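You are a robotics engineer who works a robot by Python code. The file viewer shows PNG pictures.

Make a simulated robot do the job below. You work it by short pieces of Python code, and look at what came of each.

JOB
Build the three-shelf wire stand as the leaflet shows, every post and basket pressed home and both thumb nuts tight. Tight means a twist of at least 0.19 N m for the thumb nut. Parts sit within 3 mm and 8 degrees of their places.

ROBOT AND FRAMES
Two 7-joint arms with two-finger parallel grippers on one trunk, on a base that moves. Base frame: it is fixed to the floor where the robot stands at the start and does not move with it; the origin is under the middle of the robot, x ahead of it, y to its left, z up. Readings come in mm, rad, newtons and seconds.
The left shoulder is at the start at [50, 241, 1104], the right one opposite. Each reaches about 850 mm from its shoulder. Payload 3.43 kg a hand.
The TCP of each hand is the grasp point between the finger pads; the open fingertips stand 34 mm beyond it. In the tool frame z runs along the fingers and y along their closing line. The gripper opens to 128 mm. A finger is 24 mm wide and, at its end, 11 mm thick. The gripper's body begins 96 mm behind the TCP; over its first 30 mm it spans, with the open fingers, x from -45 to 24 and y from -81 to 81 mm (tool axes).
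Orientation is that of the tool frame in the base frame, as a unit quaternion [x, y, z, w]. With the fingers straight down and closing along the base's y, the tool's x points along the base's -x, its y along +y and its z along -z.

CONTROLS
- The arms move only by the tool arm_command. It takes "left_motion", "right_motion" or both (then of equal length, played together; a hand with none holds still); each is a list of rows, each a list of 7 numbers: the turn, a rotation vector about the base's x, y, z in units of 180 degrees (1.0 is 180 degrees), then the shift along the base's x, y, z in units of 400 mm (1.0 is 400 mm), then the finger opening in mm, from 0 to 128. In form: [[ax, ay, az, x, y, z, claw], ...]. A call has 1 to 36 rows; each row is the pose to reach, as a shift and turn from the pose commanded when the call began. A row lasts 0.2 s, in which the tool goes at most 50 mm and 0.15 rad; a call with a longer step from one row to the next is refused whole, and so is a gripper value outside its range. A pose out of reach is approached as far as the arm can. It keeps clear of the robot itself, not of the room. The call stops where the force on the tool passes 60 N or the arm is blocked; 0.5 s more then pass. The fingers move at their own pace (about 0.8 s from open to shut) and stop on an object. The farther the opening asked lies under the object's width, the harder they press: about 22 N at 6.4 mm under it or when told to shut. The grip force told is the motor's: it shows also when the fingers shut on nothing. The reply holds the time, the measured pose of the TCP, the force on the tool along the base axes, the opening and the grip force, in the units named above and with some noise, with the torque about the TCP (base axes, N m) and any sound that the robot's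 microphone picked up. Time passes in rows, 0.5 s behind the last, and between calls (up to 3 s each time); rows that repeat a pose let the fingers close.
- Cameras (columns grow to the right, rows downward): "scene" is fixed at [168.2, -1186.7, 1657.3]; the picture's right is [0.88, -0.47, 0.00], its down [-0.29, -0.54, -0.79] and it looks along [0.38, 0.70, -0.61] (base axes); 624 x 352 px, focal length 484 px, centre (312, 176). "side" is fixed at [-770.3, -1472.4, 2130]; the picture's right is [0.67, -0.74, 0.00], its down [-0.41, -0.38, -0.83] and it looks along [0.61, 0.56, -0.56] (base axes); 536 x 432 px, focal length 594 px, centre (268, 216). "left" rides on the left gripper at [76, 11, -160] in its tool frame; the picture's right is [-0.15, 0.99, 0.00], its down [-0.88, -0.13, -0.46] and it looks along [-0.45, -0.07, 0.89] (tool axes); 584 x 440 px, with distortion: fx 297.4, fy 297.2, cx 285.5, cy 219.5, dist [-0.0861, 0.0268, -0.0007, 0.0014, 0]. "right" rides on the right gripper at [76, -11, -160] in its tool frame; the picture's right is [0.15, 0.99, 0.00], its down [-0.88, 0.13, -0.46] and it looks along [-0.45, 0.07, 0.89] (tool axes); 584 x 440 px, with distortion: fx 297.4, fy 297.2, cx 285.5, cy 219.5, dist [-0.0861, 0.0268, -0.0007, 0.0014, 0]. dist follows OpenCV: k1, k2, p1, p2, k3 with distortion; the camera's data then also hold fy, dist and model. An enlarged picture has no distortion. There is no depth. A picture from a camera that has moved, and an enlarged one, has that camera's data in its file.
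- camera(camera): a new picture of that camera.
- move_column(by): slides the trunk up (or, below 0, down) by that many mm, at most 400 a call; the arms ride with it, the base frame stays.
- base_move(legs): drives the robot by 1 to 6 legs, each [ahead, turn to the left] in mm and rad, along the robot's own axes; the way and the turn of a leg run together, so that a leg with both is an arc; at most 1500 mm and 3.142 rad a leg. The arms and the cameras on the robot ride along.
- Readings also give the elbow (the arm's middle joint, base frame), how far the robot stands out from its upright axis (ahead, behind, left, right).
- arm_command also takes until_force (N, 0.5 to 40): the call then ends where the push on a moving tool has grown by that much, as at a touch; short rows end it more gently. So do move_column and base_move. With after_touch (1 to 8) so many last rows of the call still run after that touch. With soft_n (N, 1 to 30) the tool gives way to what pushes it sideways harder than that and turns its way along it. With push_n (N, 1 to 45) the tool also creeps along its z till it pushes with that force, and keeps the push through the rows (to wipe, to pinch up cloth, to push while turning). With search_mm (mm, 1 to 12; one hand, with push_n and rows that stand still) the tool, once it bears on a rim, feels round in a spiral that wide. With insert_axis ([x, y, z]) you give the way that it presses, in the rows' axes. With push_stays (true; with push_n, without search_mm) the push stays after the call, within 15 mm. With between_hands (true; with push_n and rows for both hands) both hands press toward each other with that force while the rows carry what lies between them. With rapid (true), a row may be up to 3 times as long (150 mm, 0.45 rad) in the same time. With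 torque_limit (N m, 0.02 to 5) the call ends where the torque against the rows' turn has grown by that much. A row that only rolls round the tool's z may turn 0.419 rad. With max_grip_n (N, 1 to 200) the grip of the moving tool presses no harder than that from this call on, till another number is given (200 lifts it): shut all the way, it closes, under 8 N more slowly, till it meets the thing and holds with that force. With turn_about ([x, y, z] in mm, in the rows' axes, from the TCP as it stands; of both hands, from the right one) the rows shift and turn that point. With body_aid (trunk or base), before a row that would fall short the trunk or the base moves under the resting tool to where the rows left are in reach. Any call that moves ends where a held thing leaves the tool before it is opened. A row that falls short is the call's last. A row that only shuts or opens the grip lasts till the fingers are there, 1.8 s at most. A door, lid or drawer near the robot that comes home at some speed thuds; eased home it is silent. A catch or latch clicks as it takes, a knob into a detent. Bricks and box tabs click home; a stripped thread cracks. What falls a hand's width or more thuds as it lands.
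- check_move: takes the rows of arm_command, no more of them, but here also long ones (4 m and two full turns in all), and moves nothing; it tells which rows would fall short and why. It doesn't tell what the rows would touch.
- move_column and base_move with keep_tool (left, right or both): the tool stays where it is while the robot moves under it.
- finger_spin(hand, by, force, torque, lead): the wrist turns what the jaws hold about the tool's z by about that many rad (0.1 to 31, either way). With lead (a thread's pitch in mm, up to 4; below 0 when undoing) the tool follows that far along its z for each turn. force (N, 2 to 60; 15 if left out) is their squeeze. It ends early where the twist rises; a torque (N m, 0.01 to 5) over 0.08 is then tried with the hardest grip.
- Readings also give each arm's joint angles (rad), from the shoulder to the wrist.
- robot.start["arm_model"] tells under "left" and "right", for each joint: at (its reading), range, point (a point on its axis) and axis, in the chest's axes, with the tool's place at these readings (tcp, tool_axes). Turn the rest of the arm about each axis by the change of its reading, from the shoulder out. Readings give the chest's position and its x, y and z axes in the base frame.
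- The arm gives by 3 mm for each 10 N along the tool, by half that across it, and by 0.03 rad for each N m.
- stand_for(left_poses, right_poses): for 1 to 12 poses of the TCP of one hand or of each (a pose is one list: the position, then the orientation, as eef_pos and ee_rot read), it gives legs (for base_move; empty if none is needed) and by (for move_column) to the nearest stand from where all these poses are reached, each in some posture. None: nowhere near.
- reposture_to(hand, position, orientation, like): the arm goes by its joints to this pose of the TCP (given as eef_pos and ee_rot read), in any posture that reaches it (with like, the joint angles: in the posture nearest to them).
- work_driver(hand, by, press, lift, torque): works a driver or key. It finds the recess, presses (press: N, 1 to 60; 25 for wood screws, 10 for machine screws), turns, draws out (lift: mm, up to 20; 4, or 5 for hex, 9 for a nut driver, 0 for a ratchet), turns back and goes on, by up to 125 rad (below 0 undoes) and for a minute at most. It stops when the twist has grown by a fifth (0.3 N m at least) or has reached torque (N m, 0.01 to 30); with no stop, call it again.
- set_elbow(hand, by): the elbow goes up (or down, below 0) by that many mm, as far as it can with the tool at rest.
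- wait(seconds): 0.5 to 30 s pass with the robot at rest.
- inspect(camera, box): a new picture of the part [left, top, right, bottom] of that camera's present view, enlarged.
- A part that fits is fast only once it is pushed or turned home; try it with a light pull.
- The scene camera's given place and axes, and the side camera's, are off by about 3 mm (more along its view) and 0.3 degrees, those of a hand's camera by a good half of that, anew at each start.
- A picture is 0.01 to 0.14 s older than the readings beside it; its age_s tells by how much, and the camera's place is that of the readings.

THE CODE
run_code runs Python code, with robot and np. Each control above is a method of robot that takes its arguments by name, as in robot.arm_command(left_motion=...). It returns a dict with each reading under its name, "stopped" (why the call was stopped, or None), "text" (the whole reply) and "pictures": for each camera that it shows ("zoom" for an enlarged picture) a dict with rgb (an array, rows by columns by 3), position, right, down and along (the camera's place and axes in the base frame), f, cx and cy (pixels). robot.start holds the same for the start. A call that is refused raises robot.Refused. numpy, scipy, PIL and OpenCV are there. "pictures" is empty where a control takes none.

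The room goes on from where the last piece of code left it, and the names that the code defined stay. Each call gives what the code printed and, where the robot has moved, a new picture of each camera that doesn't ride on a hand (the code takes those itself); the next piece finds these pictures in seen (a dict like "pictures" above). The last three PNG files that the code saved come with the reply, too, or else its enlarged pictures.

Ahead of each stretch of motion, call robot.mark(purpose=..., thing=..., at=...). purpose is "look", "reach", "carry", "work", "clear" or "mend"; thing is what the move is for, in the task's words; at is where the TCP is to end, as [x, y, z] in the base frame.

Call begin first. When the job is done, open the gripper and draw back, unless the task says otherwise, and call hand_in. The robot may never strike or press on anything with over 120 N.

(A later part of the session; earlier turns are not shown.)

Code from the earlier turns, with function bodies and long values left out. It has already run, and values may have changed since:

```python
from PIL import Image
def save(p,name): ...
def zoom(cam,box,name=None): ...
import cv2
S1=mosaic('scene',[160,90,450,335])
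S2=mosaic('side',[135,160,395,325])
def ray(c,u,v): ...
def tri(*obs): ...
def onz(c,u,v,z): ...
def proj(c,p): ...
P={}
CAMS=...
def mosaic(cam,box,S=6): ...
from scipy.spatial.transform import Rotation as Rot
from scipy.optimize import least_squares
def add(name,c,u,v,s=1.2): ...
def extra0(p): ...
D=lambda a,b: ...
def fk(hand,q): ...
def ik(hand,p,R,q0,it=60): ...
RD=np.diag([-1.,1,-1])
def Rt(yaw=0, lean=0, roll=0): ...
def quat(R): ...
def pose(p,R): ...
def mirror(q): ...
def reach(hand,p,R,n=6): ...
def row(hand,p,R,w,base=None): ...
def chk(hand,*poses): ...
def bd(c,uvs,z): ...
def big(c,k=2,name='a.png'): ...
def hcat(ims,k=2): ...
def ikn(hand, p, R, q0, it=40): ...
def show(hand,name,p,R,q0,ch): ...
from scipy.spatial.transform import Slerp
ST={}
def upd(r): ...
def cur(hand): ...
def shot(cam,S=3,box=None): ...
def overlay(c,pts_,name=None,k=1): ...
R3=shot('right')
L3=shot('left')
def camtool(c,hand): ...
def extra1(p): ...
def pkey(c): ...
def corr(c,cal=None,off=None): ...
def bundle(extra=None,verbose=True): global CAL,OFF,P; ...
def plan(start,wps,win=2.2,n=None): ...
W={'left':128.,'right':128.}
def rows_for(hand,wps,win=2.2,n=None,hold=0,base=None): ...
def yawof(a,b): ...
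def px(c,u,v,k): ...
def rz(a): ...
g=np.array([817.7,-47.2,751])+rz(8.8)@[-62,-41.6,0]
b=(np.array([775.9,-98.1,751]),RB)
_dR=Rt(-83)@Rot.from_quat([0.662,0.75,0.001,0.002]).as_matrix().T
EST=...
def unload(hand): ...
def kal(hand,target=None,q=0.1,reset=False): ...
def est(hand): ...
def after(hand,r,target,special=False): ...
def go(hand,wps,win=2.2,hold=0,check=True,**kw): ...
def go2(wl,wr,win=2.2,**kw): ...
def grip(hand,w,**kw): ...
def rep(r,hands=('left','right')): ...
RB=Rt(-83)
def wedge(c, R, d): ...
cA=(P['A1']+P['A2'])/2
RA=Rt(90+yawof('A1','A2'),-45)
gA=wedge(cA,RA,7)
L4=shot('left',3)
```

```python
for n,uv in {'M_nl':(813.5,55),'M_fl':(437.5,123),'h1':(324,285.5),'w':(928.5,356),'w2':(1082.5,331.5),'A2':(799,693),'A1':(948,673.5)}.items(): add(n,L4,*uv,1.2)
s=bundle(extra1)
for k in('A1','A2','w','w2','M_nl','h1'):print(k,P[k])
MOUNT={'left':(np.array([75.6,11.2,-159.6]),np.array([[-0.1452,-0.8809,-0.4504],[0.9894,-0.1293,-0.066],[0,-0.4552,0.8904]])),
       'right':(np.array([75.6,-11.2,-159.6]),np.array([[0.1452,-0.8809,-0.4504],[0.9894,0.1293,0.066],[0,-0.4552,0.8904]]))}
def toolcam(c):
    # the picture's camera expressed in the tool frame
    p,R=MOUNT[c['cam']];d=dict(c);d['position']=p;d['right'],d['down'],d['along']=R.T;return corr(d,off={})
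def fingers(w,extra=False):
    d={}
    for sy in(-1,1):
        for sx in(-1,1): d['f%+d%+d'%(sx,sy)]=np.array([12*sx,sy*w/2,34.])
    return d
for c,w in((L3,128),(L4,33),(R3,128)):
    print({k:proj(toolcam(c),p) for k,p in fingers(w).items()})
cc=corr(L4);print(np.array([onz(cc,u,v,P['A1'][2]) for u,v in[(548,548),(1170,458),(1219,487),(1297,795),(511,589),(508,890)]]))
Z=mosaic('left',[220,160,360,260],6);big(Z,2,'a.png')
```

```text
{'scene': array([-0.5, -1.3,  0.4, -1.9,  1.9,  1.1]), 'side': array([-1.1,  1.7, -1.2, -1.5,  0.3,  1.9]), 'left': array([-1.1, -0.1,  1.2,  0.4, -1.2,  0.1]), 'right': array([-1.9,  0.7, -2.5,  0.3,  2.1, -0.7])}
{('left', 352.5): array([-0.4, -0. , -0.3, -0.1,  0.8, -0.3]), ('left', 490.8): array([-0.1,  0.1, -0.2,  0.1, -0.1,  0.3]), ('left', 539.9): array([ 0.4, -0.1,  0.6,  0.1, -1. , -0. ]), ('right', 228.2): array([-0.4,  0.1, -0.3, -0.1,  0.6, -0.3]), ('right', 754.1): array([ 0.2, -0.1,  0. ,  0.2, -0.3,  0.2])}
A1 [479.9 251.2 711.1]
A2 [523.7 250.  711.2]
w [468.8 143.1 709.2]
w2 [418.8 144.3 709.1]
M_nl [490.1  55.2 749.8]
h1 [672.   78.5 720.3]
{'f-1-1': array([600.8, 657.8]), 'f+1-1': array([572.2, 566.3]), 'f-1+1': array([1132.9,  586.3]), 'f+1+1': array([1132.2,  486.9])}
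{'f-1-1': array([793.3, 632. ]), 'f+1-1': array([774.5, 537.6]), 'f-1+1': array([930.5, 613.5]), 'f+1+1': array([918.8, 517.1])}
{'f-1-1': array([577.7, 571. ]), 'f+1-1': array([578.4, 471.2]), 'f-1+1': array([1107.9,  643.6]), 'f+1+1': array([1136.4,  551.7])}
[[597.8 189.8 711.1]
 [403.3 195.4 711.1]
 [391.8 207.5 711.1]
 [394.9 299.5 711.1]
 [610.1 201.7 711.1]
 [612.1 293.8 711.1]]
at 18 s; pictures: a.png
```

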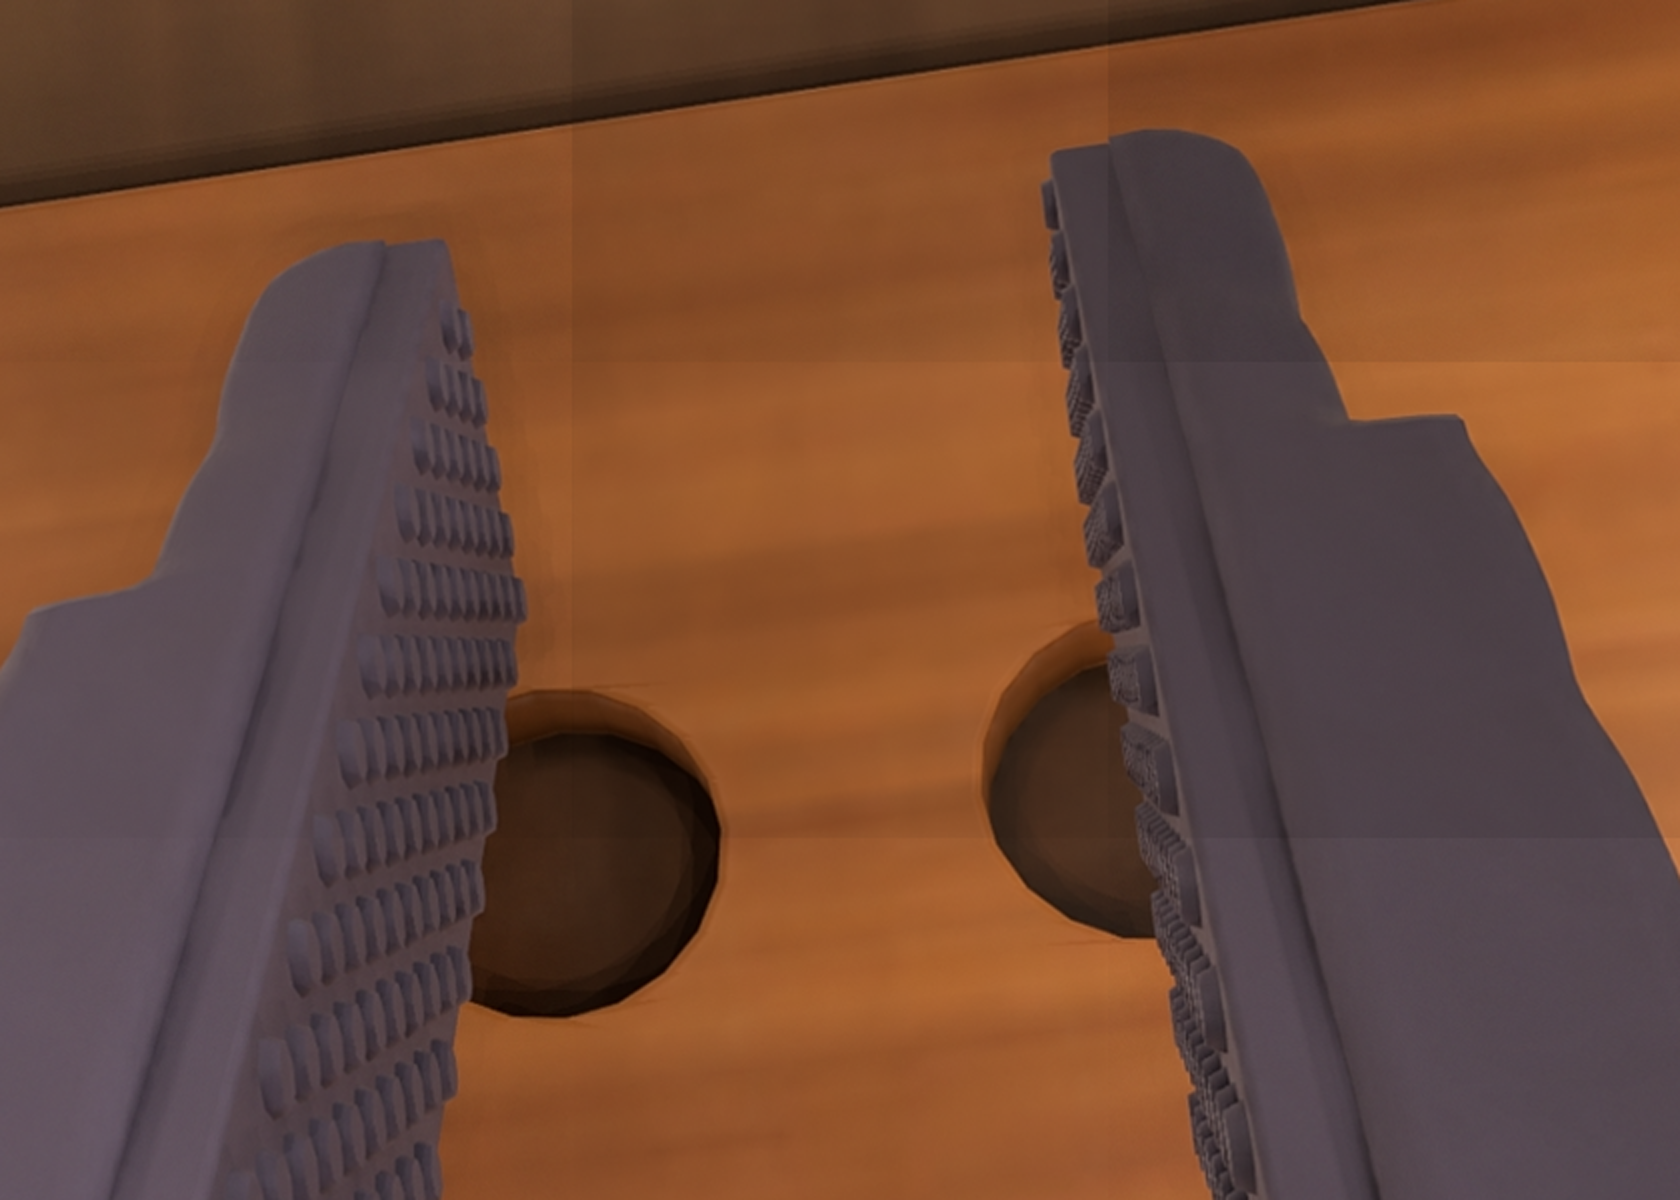

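```python
cA=(P['A1']+P['A2'])/2;RA=Rt(90+yawof('A1','A2'),-45)
gA=wedge(cA,RA,7);print(gA)
go('left',[(gA+[0,0,14],RA,33,22),(gA,RA,33,7)],win=1.6)
grip('left',0)
La=mosaic('left',[200,140,400,290],4)
robot.mark(purpose='carry',thing='first board',at=list(gA+[0,0,12]))
go('left',[(gA+[0,0,12],RA,0,5)],win=1.5)
Lb=mosaic('left',[200,140,400,290],4)
Image.fromarray(hcat([La['rgb'],Lb['rgb']],1)).save('a.png')
Sa=mosaic('scene',[160,120,250,170]);big(Sa,2,'b.png')
```

```text
[502.2 266.2 736.7]
6 rows t=19.9 stopped=None
 left p=[502.3, 267.9, 736.1] F=[0.1, -0.7, -0.2] T=[-0.02, 0.03, -0.02] w=32.6 gf=0.1 q=[0.9, 1.44, -1.55, 1.89, -0.9, 0.82, -1.7]
 chest [186.3, 0.2, 1109.7] []
 est [502.3 266.9 736.4]
t=20.7 stopped=None
 left p=[502.5, 267.9, 736.1] F=[0.1, 0.0, 0.2] T=[0.11, -0.06, 0.01] w=18.3 gf=22.1 q=[0.9, 1.44, -1.55, 1.89, -0.9, 0.82, -1.7]
 chest [186.3, 0.2, 1109.7] ['left_mean force: [0.29, 0.27, 0.12]', 'right_mean force: [0.17, 0.15, -0.13]']
4 rows t=22.4 stopped=None
 left p=[501.9, 266.0, 748.7] F=[-0.4, 0.7, -1.3] T=[0.04, 0.01, 0.02] w=18.3 gf=21.9 q=[0.92, 1.46, -1.54, 1.92, -0.92, 0.84, -1.66]
 chest [186.3, 0.3, 1109.7] []
 est [502.1 266.1 748.7]
at 22 s; pictures: scene, side, a.png, b.png
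```

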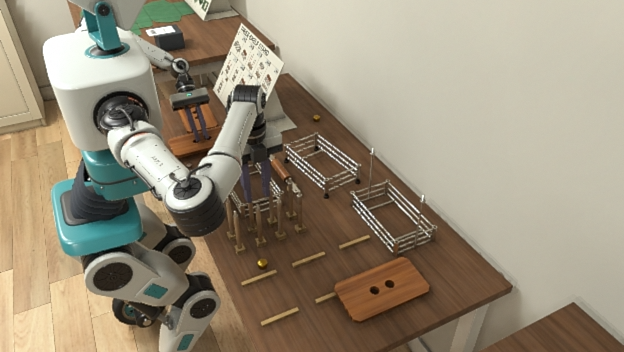

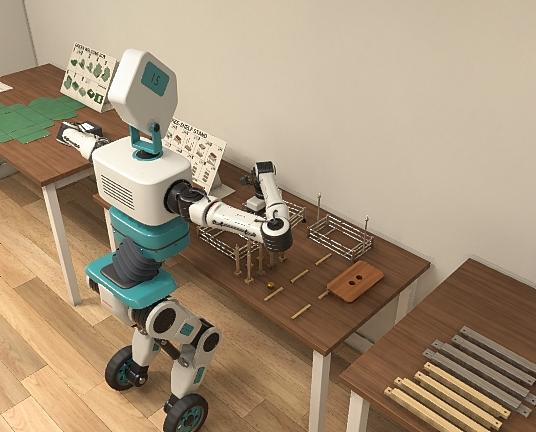

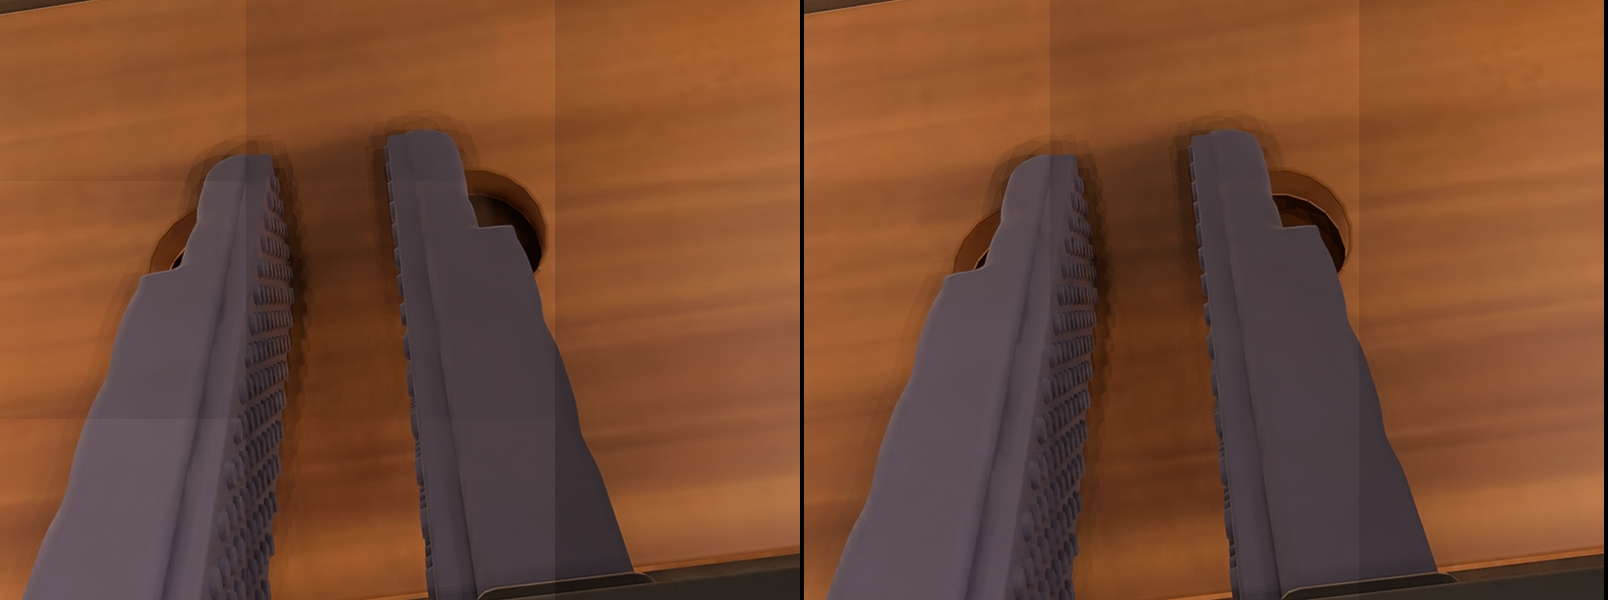

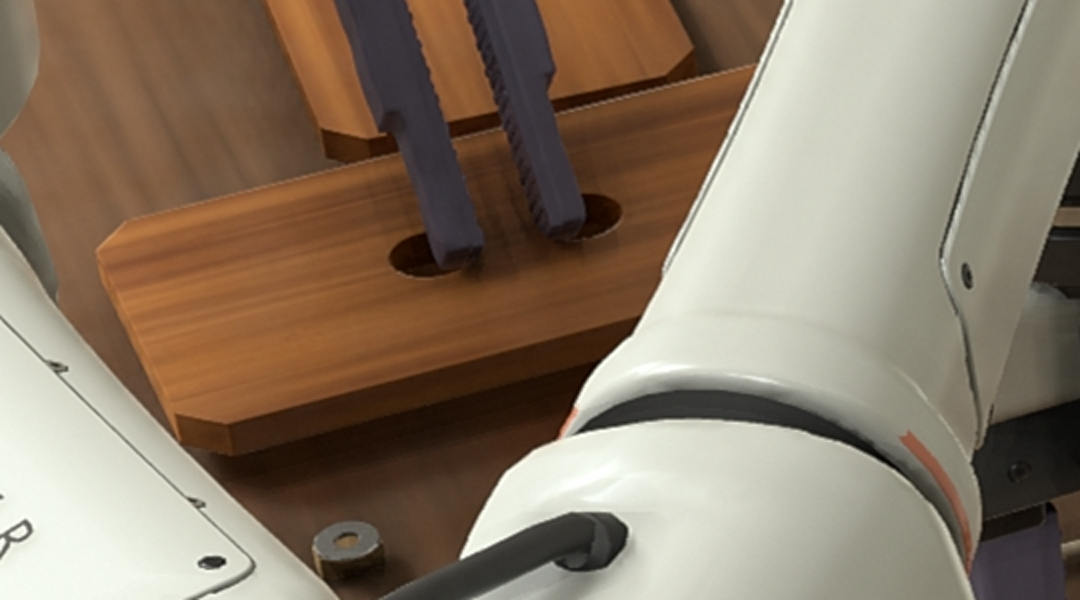

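```python
def darkc(c,uv,rad,frac=0.5):
    # centroid of the dark spot near uv
    g=cv2.GaussianBlur(c['rgb'].astype(np.float32).mean(2),(0,0),0.7);u,v=uv
    for it in range(4):
        yy,xx=np.mgrid[:g.shape[0],:g.shape[1]];m=(xx-u)**2+(yy-v)**2<=rad**2
        lo=np.percentile(g[m],8);hi=np.percentile(g[m],85);th=lo+frac*(hi-lo)
        b=((g<th)&m).astype(np.uint8);n,lab,stt,cen=cv2.connectedComponentsWithStats(b)
        i=1+np.argmin([np.hypot(*(cen[j]-[u,v]))+(1e3 if stt[j,4]<6 else 0) for j in range(1,n)]);u,v=cen[i]
    return np.array([u,v])
def corners(c,yaw,z): return {n:np.array([c[0],c[1],z])+rz(yaw)@[a,b,0] for n,(a,b) in {'nl':(-62,113),'fl':(62,113),'nr':(-62,-113),'fr':(62,-113)}.items()}
def fitrect(d):
    A=np.array([corners((0,0),0,0)[n][:2] for n in d]);B=np.array([d[n][:2] for n in d])
    a=A-A.mean(0);b=B-B.mean(0);th=np.arctan2((a[:,0]*b[:,1]-a[:,1]*b[:,0]).sum(),(a*b).sum())
    R=rz(np.degrees(th))[:2,:2];c=B.mean(0)-R@A.mean(0);return c,np.degrees(th),np.abs(B-(A@R.T+c)).max()
def around(cam,p,half=20,S=6):
    W_,H_,f0,cx0,cy0=CAMS[cam]
    c0=robot.camera(camera=cam)['pictures'][cam];c0['cam']=cam
    u,v=proj(corr(c0),p);return mosaic(cam,[u-half,v-half,u+half,v+half],S)
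def sockets(cam,pp,half=8,show=None):
    out={};ims=[]
    for n,p in pp.items():
        c=around(cam,p,half);cc=corr(c);k=cc['f']/np.linalg.norm(p-cc['position'])
        uv=darkc(c,proj(cc,p),5*k);out[n]=onz(cc,*uv,p[2])
        ims.append(overlay(c,{n:out[n]},k=3))
    if show: Image.fromarray(hcat(ims,1)).save(show)
    return out
d=sockets('scene',corners((791.5,-86),7,770),show='a.png');print(d,fitrect(d))
L5=shot('left',3,[0,0,584,330]);save(L5,'b.png')
sh=cv2.phaseCorrelate(La['rgb'][20:300,560:790].mean(2),Lb['rgb'][20:300,560:790].mean(2));print(sh)
```

```text
{'nl': array([714.8,  19.1, 770. ]), 'fl': array([838.1,  34.5, 770. ]), 'nr': array([ 742.5, -205.4,  770. ]), 'fr': array([ 865.7, -190.2,  770. ])} (array([790.3, -85.5]), np.float64(7.027237021798124), np.float64(0.2534138218645552))
((-0.007727347749295177, -0.00021000337468990438), 0.9421356973772527)
at 22 s; pictures: a.png, b.png
```

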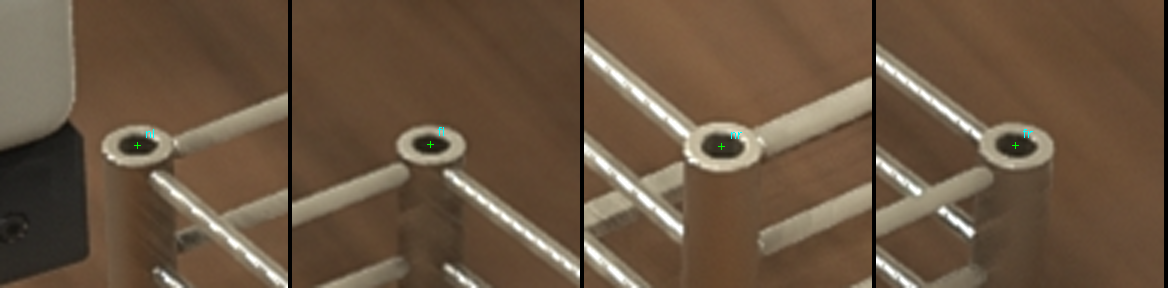

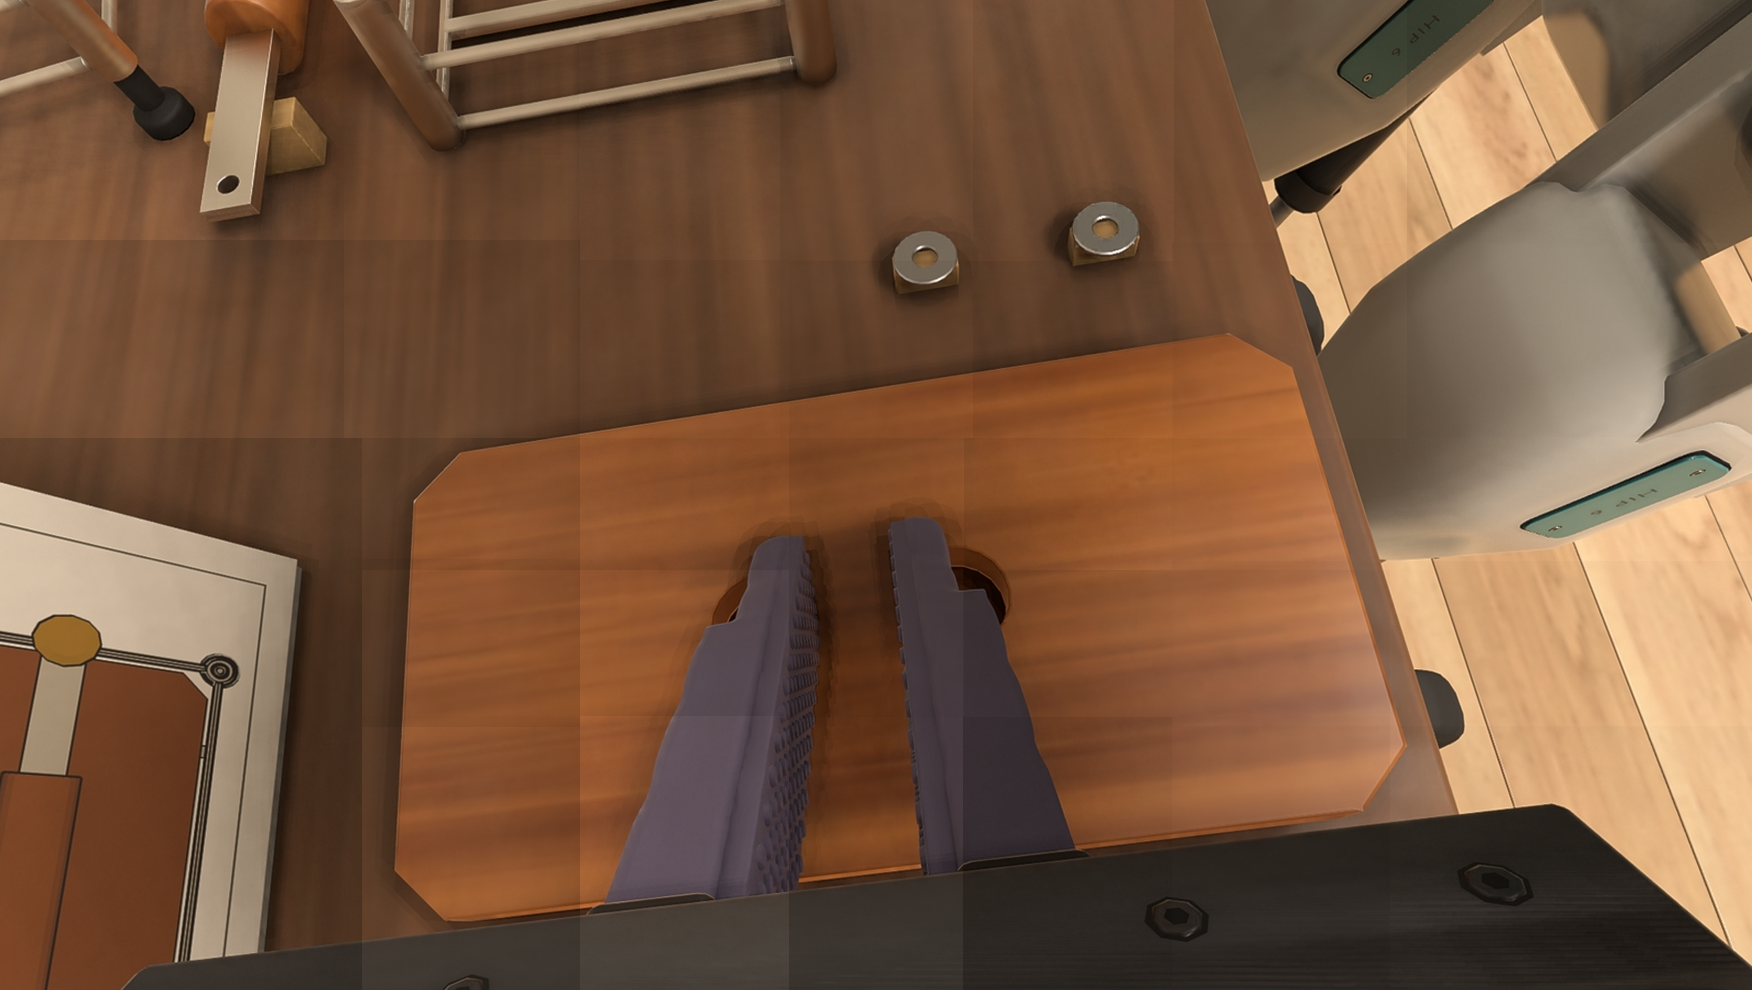

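```python
def pnp(cc,obj,uv,p0,R0,prior=None):
    obj=np.array(obj,float);uv=np.array(uv,float)
    def res(x):
        R=Rot.from_rotvec(x[3:]).as_matrix()@R0
        r=np.concatenate([proj(cc,p0+x[:3]+R@o)-u for o,u in zip(obj,uv)])
        return r if prior is None else np.concatenate([r,x/prior])
    s=least_squares(res,np.zeros(6));return p0+s.x[:3],Rot.from_rotvec(s.x[3:]).as_matrix()@R0,np.abs(s.fun[:2*len(obj)]).max()
BOARD=np.array([(58,97,0),(46,109,0),(-46,109,0),(-58,97,0),(58,-97,0),(46,-109,0),(-46,-109,0),(-58,-97,0)],float)
uv=[(460,452),(414,501),(395,868),(444,918),(1229,334),(1291,369),(1402,746),(1362,809)]
Rb0=RA.T@rz(-90+yawof('A1','A2'));pb0=RA.T@(cA-gA)
pb,Rb,e=pnp(toolcam(L5),BOARD,uv,pb0,Rb0);print(pb0,pb,np.degrees(Rot.from_matrix(Rb0.T@Rb).as_rotvec()),e)
def toolfor(pw,Rw,pb,Rb):
    R=Rw@Rb.T;return np.array(pw,float)-R@pb,R
SC=np.array([790.3,-85.5]);SY=7.03
pt,Rp=toolfor([*SC,795],rz(SY),pb,Rb);print(pt,Rp[:,2])
p0,R0=est('left')
def mid(Ra,Rb_,t): return Slerp([0,1],Rot.from_matrix([Ra,Rb_]))(t).as_matrix()
robot.mark(purpose='carry',thing='first board',at=list(pt-[0,0,58]))
go('left',[(p0+[0,0,60],R0,0,25),([585,95,850],mid(R0,Rp,0.45),0,32),(pt+[0,0,25],Rp,0,32),(pt,Rp,0,14)],win=2.6)
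L6=shot('left',3,[0,0,584,330]);save(L6,'a.png')
```

```text
[-7.1  0.  29.1] [-6.3 -0.  28.9] [ 0.  -0.2  0.1] 2.1107275067324736
[774.5 -87.4 819.9] [ 0.7  0.1 -0.7]
22 rows t=27.2 stopped=None
 left p=[774.3, -87.4, 819.4] F=[0.2, -0.3, -1.9] T=[0.01, 0.03, -0.07] w=18.3 gf=21.9 q=[1.33, -0.14, -1.68, 1.21, -2.57, 1.41, 1.63]
 chest [185.3, -0.1, 1112.4] []
 est [774.4 -87.4 819.7]
at 27 s; pictures: scene, side, a.png
```

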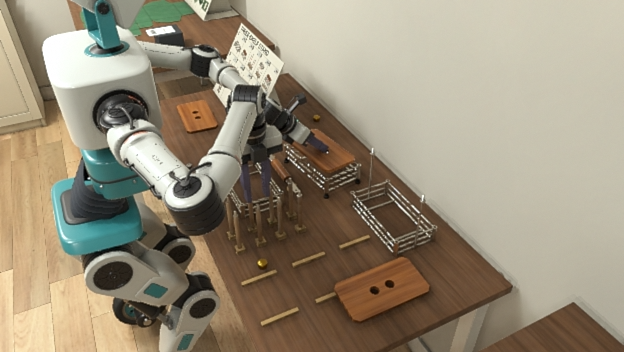

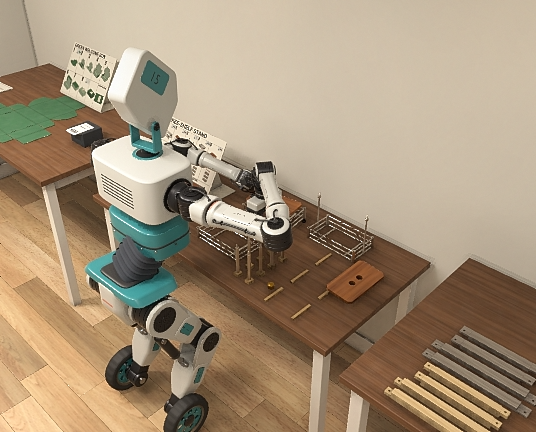

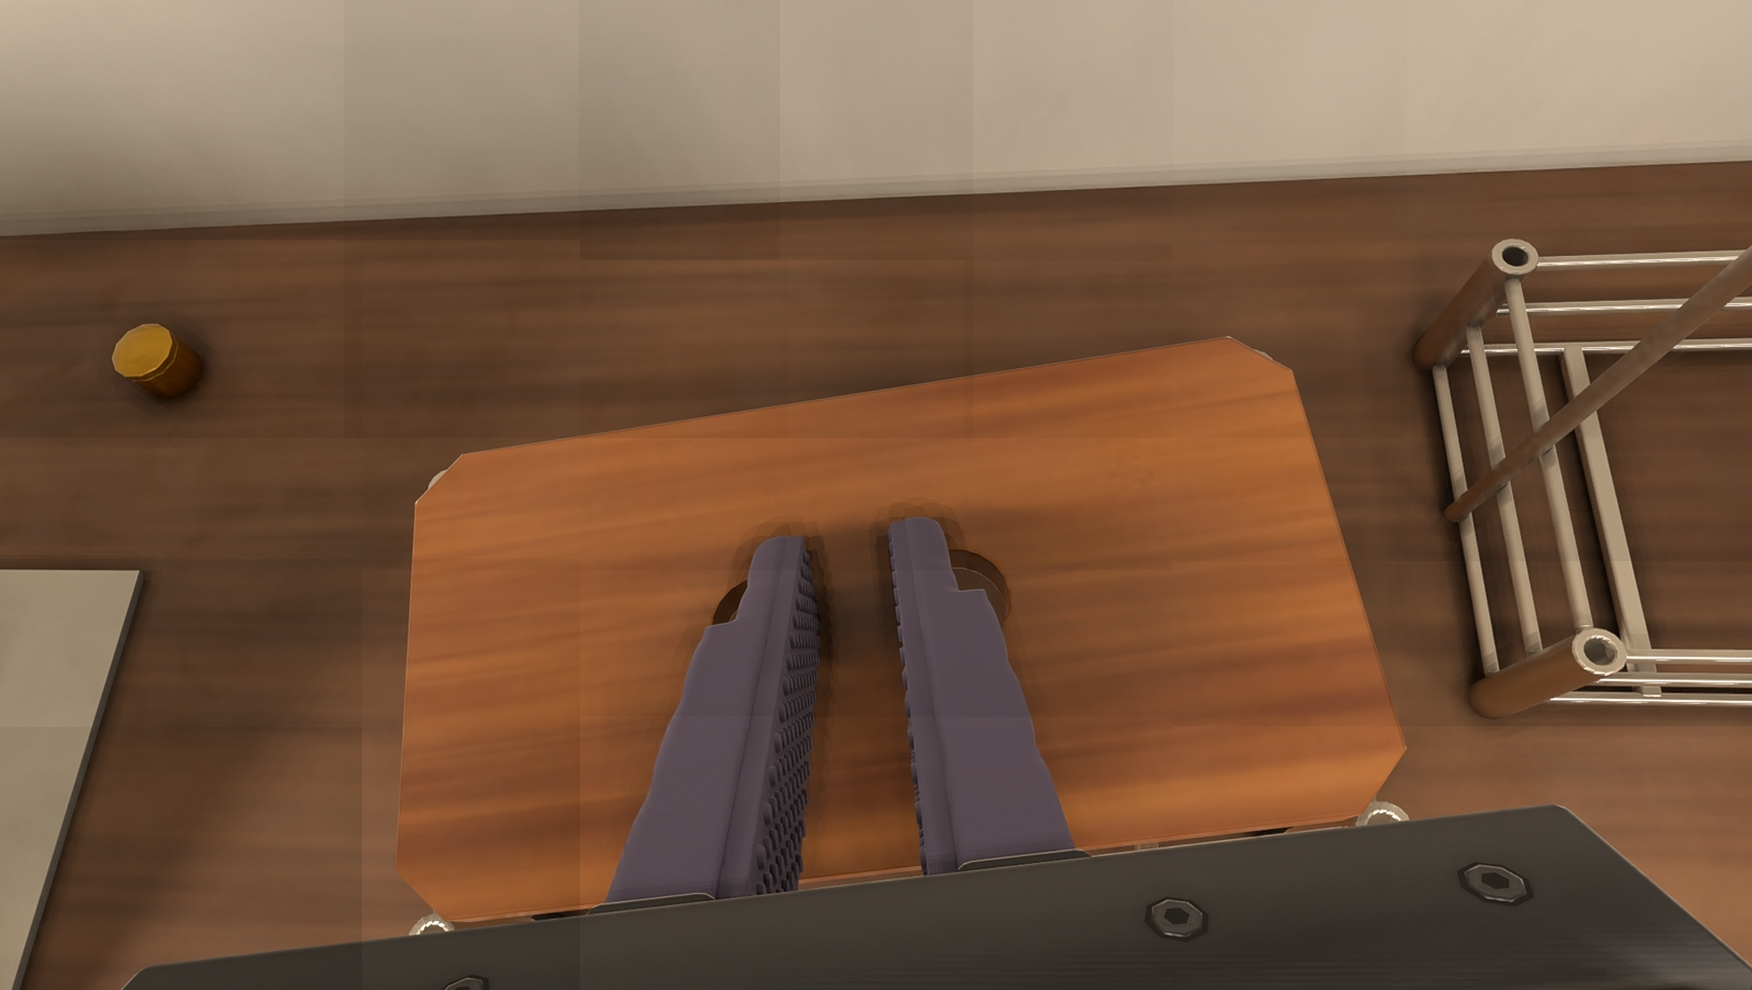

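```python
uv=[(462,454),(415,503),(398,870),(446,919),(1229,337),(1293,371),(1405,748),(1361,811)]
tc=toolcam(L6)
pb,Rb,e=pnp(tc,BOARD,uv,pb,Rb);print(pb,e)
def inframe(cc,p,R):
    d=dict(cc);d['position']=R.T@(cc['position']-p)
    for k in('right','down','along'): d[k]=R.T@cc[k]
    return d
bc=inframe(tc,pb,Rb)
print(onz(bc,432,930,-24.5),onz(bc,1383,820,-24.5))
cc=corr(L6);print(onz(cc,432,930,770),onz(cc,1383,820,770),onz(cc,1514.5,257,750),onz(cc,1598,651,750),P['T_fl'],P['T_nl'])
print('nutL',tri((cc,143,351),(corr(S1),940,162),(corr(S2),676,123)))
pw=est('left')[0]+est('left')[1]@pb;Rw=est('left')[1]@Rb
Sa=around('scene',np.array([*SC,780]),45)
ov={'b%d'%i:pw+Rw@b for i,b in enumerate(BOARD)};ov.update(corners(SC,SY,770));overlay(Sa,ov,'a.png',2)
```

```text
[-6.9  0.2 28.9] 1.6782139323983074
[-58.  114.6 -24.5] [ -58.2 -112.1  -24.5]
[718.4  21.3 770. ] [ 745.7 -203.7  770. ] [ 915.  -275.5  750. ] [ 791.6 -272.   750. ] [ 914.6 -278.   749.8] [ 790.6 -274.7  749.8]
nutL (array([934.9, 207.5, 715. ]), [1.5211949024490619, 0.40473733309057486, 1.1769796599170759])
at 27 s; pictures: a.png
```

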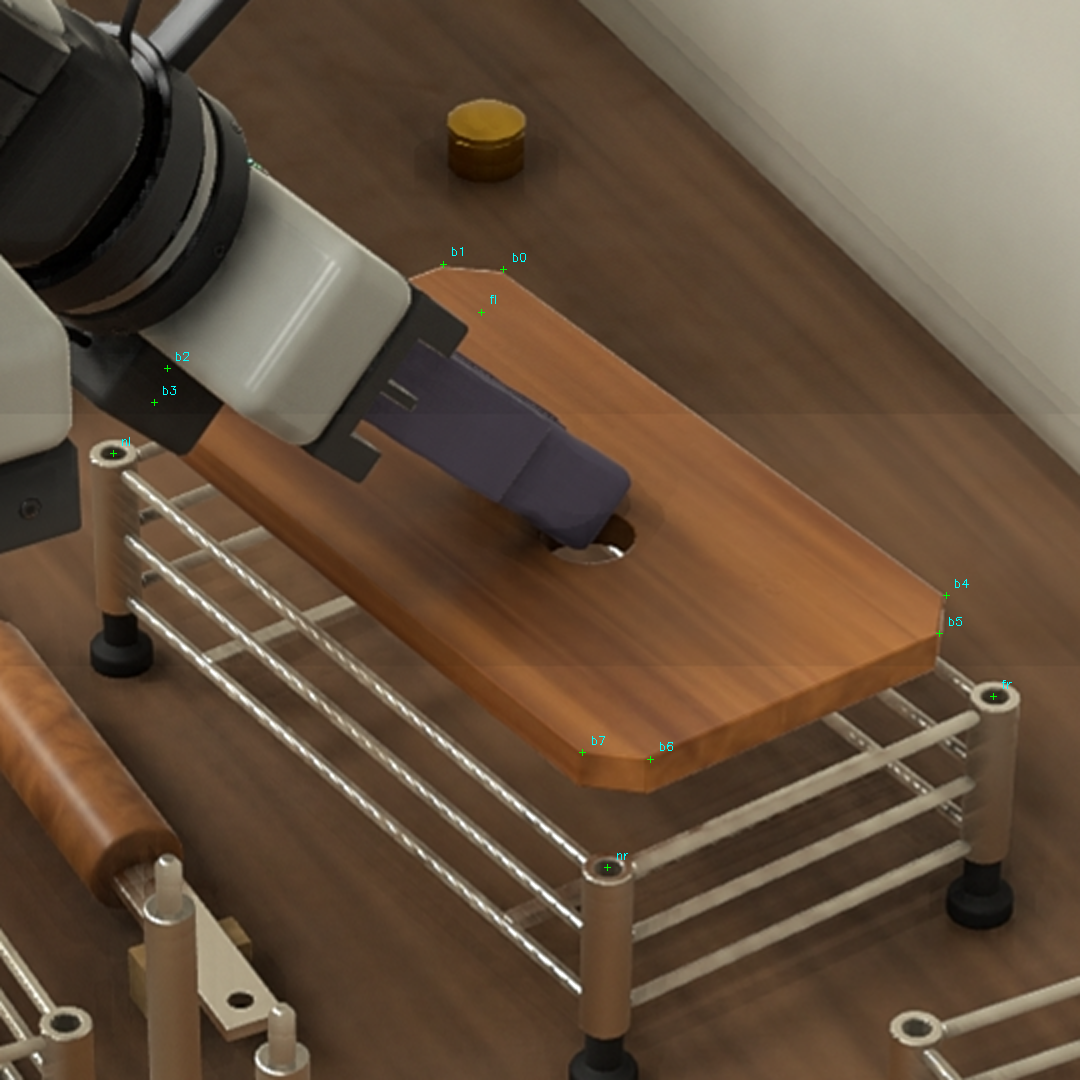

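```python
def circ(p,r,R=np.eye(3),n=24): return [np.array(p)+R@[r*np.cos(a),r*np.sin(a),0] for a in np.linspace(0,2*np.pi,n,endpoint=False)]
def dots(c,cc,pl,k=2,col=(0,255,0)):
    im=cv2.resize(c['rgb'],None,fx=k,fy=k,interpolation=cv2.INTER_CUBIC)
    for p in pl:
        u,v=(proj(cc,p)+0.5)*k-0.5
        if np.isfinite(u) and abs(u)<1e5 and abs(v)<1e5: cv2.circle(im,(int(round(u)),int(round(v))),1,col,-1)
    return im
ims=[]
for (u,v) in[(145,305),(460,272),(145,160),(420,120)]:
    c=mosaic('left',[u-16,v-16,u+16,v+16],6);b_=inframe(toolcam(c),pb,Rb)
    ims.append(dots(c,b_,sum([circ(p,6) for p in corners((0,0),0,-24.5).values()],[])+list(BOARD),2))
Image.fromarray(hcat(ims,1)).save('a.png')
```

```text
at 27 s; pictures: a.png
```

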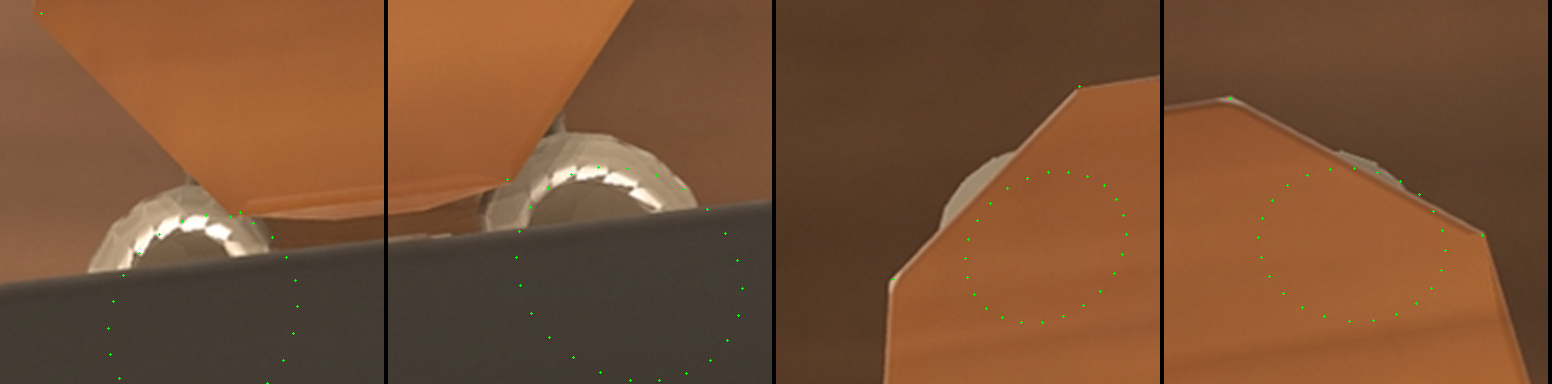

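```python
p0,R0=est('left');p1=p0+rz(SY)@[2.0,1.2,0]
robot.mark(purpose='carry',thing='first board',at=list(p1-[0,0,58]))
go('left',[(p1-[0,0,6],R0,0,5),(p1-[0,0,60],R0,0,5)],win=1.2,until_force=3.5)
L7=shot('left',2,[0,0,584,330]);save(L7,'a.png')
Sa=around('scene',np.array([*SC,750]),45);big(Sa,2,'b.png')
```

```text
14 rows t=30.7 stopped=stopped in row 14 (left hand): the force on the tool changed by as much as was asked; the commanded pose now lies on the row's line, as far along as the tool got
 left p=[774.8, -88.4, 762.1] F=[0.0, -1.0, -0.9] T=[0.1, -0.06, -0.06] w=18.3 gf=22.0 q=[1.27, -0.17, -1.8, 1.1, -2.58, 1.28, 1.7]
 chest [185.9, 1.1, 1109.3] ["stopped in row 14 (left hand): the force on the tool changed by as much as was asked; the commanded pose now lies on the row's line, as far along as the tool got"]
 est [774.8 -88.4 762.4]
at 31 s; pictures: scene, side, a.png, b.png
```

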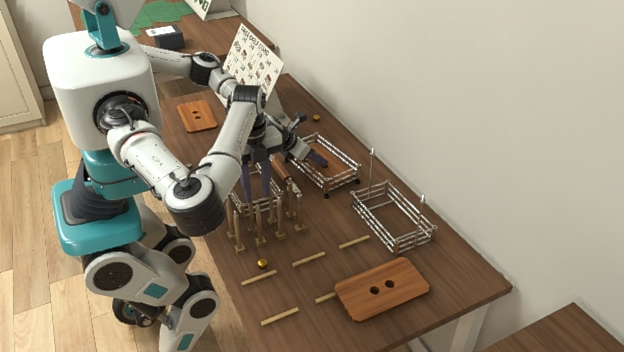

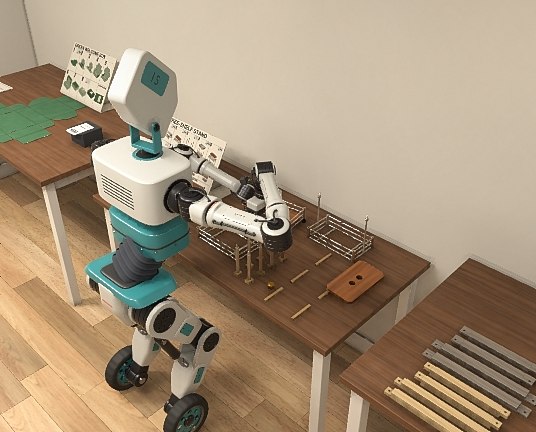

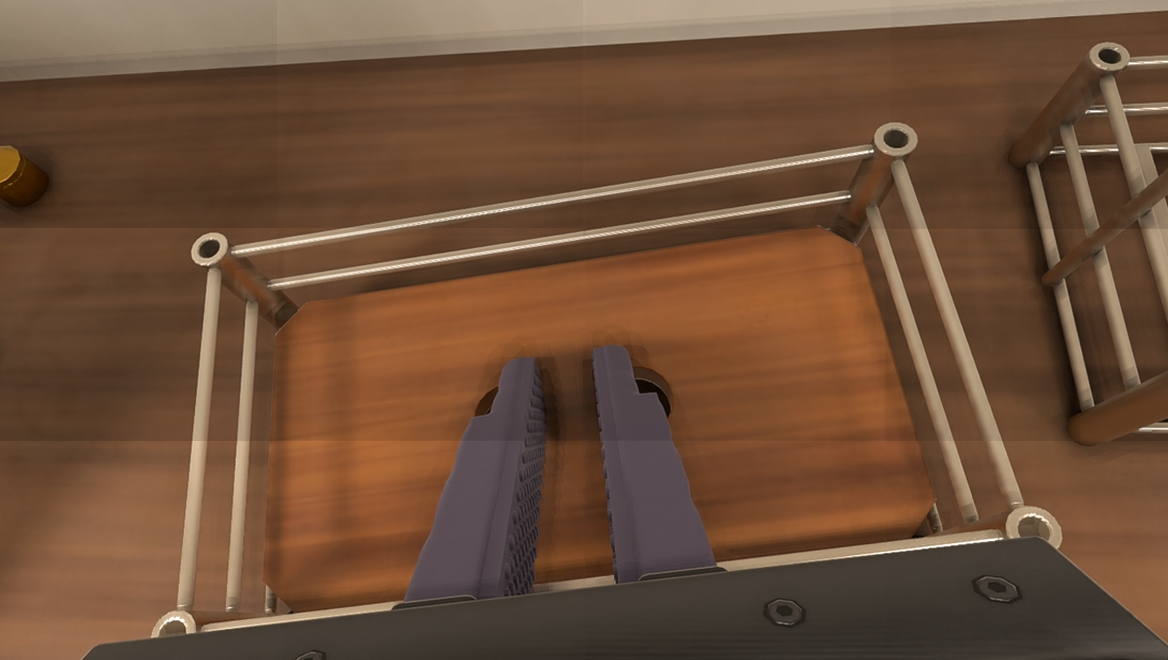

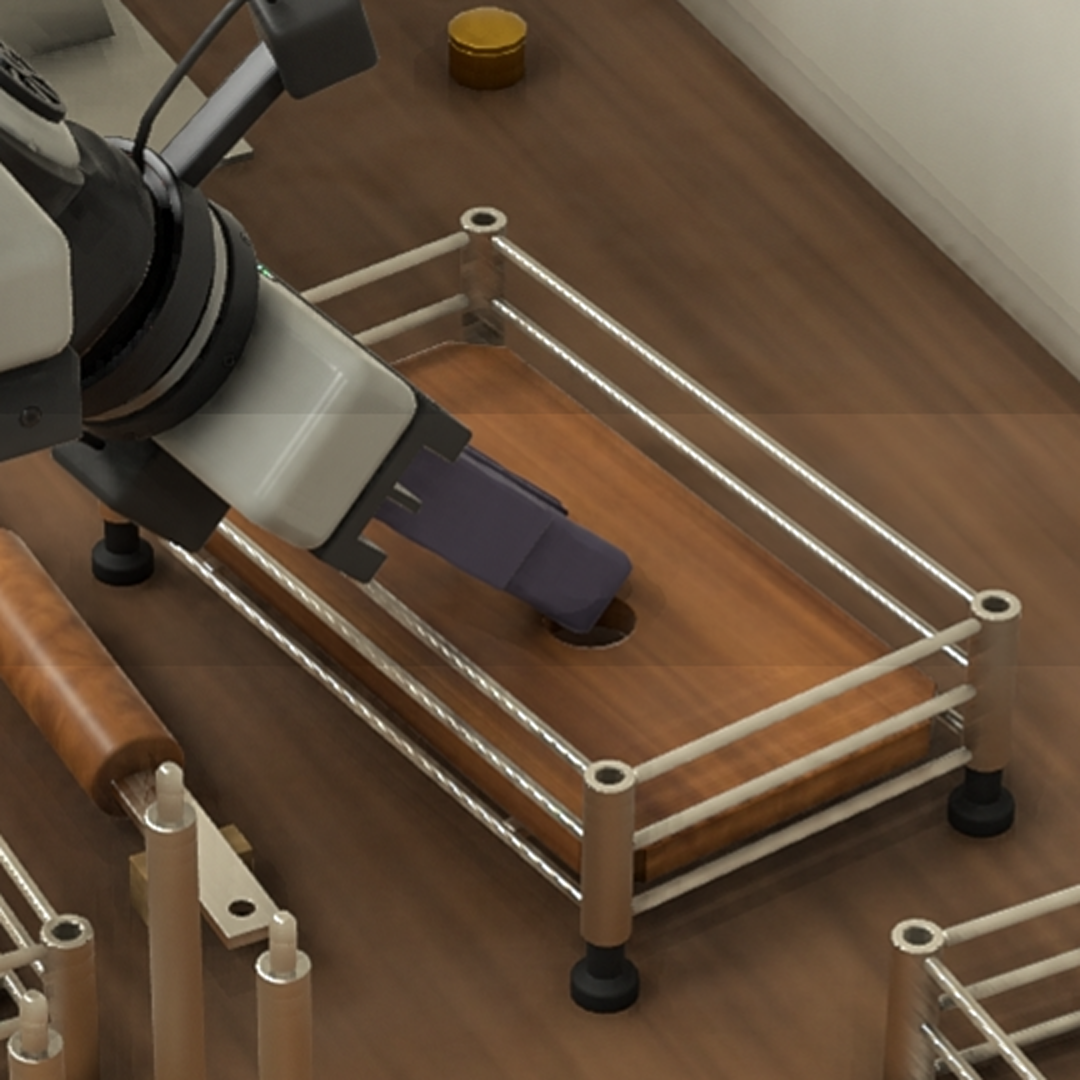

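```python
def board_in_basket(c,buv,tuv,pb,Rb,zrel=32):
    tc=toolcam(c);ks=list(buv);
    pb,Rb,e=pnp(tc,BOARD[ks],[buv[k] for k in ks],pb,Rb,prior=np.array([2,2,2,.01,.01,.01]))
    C=corners((0,0),0,0);p,R,e2=pnp(tc,[C[k] for k in tuv],list(tuv.values()),pb+Rb@[0,0,zrel],Rb,prior=np.array([9,9,9,.01,.01,.03]))
    print('board in basket',R.T@(pb-p),np.degrees(Rot.from_matrix(R.T@Rb).as_rotvec()),'err',e,e2,'basket in world',est(c['cam'])[0]+est(c['cam'])[1]@p)
    return R.T@(pb-p)
board_in_basket(L7,{0:(307,302),1:(276,334),2:(265,579),4:(820,227),5:(862,247),6:(937,499)},{'fl':(210,248),'fr':(895.5,138.5),'nr':(1033,529),'nl':(176,632)},pb,Rb)
```

```text
board in basket [ -0.7  -0.6 -32.6] [-0.1 -0.1 -0.3] err 1.9765112262471405 0.5558098595341221 basket in world [790.7 -86.5 769.8]
at 31 s; pictures: none, as the robot has not moved
```

```python
cB=(P['B1']+P['B2'])/2;RBb=Rt(90+yawof('B1','B2'),-45);gB=wedge(cB,RBb,7.5);print(cB,gB)
robot.mark(purpose='clear',thing='first board',at=list(gB+[0,0,50]))
grip('left',32)
p0,R0=est('left')
go('left',[(p0+[0,0,22],R0,32,14),(p0+[-20,0,75],R0,33,35),([600,130,835],R0,33,45),(gB+[0,0,50],RBb,33,45)])
def column(by,**kw):
    z0=ST['chest position'][2]
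    r=rep(robot.move_column(by=by,**kw));dz=ST['chest position'][2]-z0
    for h in EST:
        if kw.get('keep_tool') in(h,'both'): kal(h,q=2)
        else: kal(h,(EST[h][0]+[0,0,dz],EST[h][1]),q=1)
    print(r['trunk travel left (down, up)']);return r
L8=shot('left',2,[0,0,584,330]);overlay(L8,P,'a.png')
robot.mark(purpose='reach',thing='post',at=[480,-320,1040])
column(118)
R5=shot('right',3);overlay(R5,P,'b.png')
```

```text
[540.  445.  711.2] [524.5 446.4 736.2]
t=32.3 stopped=None
 left p=[774.9, -88.3, 762.1] F=[-0.4, 0.8, -0.5] T=[0.01, 0.04, 0.03] w=32.3 gf=0.1 q=[1.27, -0.17, -1.8, 1.1, -2.58, 1.28, 1.7]
 chest [186.0, 1.1, 1109.3] ['left_mean force: [0.15, 0.07, 0.12]', 'right_mean force: [-0.24, -0.12, -0.12]']
NOT MOVED 19 left hand would fall short: row 12, 13, 14, 15, 16, 17, 18, 19 (row 12: joint 4, 5 at its end (1 is at the shoulder); short by 5.0 mm and 0.0 rad; another posture of the arm reaches the last pose; with body_aid the robot looks for a place from which the rows are in reach)
Traceback (most recent call last):
  File "code37", line 6, in <module>
    go('left',[(p0+[0,0,22],R0,32,14),(p0+[-20,0,75],R0,33,35),([600,130,835],R0,33,45),(gB+[0,0,50],RBb,33,45)])
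    ~~^^^^^^^^^^^^^^^^^^^^^^^^^^^^^^^^^^^^^^^^^^^^^^^^^^^^^^^^^^^^^^^^^^^^^^^^^^^^^^^^^^^^^^^^^^^^^^^^^^^^^^^^^^^
  File "code27", line 28, in go
    if 'every row is in reach' not in t: print('NOT MOVED',len(rows),t);raise RuntimeError('reach')
                                                                        ^^^^^^^^^^^^^^^^^^^^^^^^^^^
RuntimeError: reach
at 32 s; pictures: scene, side
```

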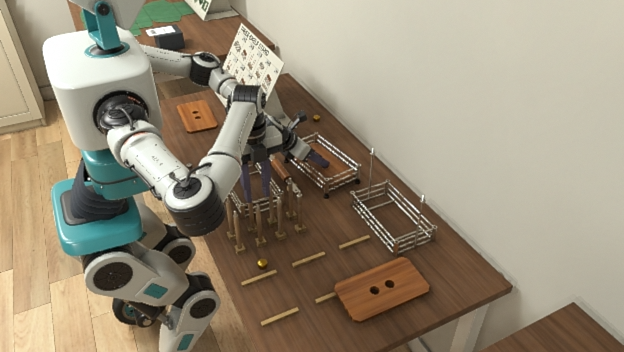

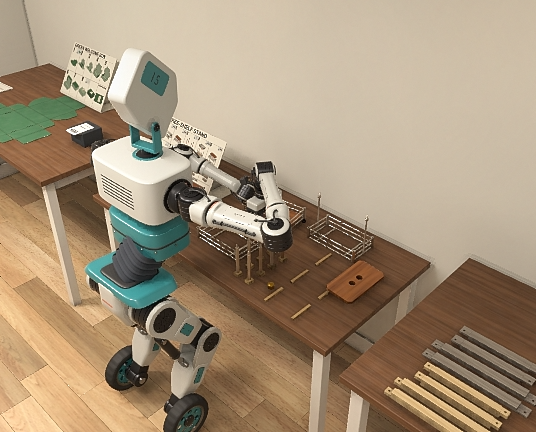

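```python
p0,R0=est('left')
robot.mark(purpose='clear',thing='first board',at=[610,140,815])
go('left',[(p0+[0,0,22],R0,32,14),(p0+[-20,0,62],R0,33,35),([610,140,815],Rt(175.2,-45),33,45)])
def column(by,**kw):
    z0=ST['chest position'][2]
    r=rep(robot.move_column(by=by,**kw));dz=ST['chest position'][2]-z0
    for h in EST:
        if kw.get('keep_tool') in(h,'both'): kal(h,q=2)
        else: kal(h,(EST[h][0]+[0,0,dz],EST[h][1]),q=1)
    print(r['trunk travel left (down, up)']);return r
robot.mark(purpose='reach',thing='post',at=[480,-320,1040])
column(118)
R5=shot('right',3);overlay(R5,P,'b.png')
```

```text
12 rows t=35.1 stopped=None
 left p=[610.2, 141.2, 814.5] F=[0.4, -0.6, 0.4] T=[-0.03, 0.0, -0.01] w=32.3 gf=0.0 q=[1.41, 0.76, -1.98, 2.4, -2.83, 1.44, 1.8]
 chest [185.9, 1.2, 1109.5] []
 est [610.1 140.6 814.7]
t=37.2 stopped=None
 left p=[610.7, 141.2, 933.9] F=[0.1, 0.2, 0.0] T=[0.0, 0.0, 0.03] w=32.3 gf=0.1 q=[1.43, 0.76, -1.99, 2.4, -2.82, 1.44, 1.81]
 right p=[480.3, -318.7, 1041.5] F=[-0.1, 0.1, -0.2] T=[0.0, -0.01, 0.04] w=35.6 gf=0.0 q=[1.65, 1.47, -1.44, 2.4, -1.42, 1.7, -0.63]
 chest [185.7, 0.6, 1227.3] []
[-400.0, 2.0]
at 37 s; pictures: scene, side, b.png
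```

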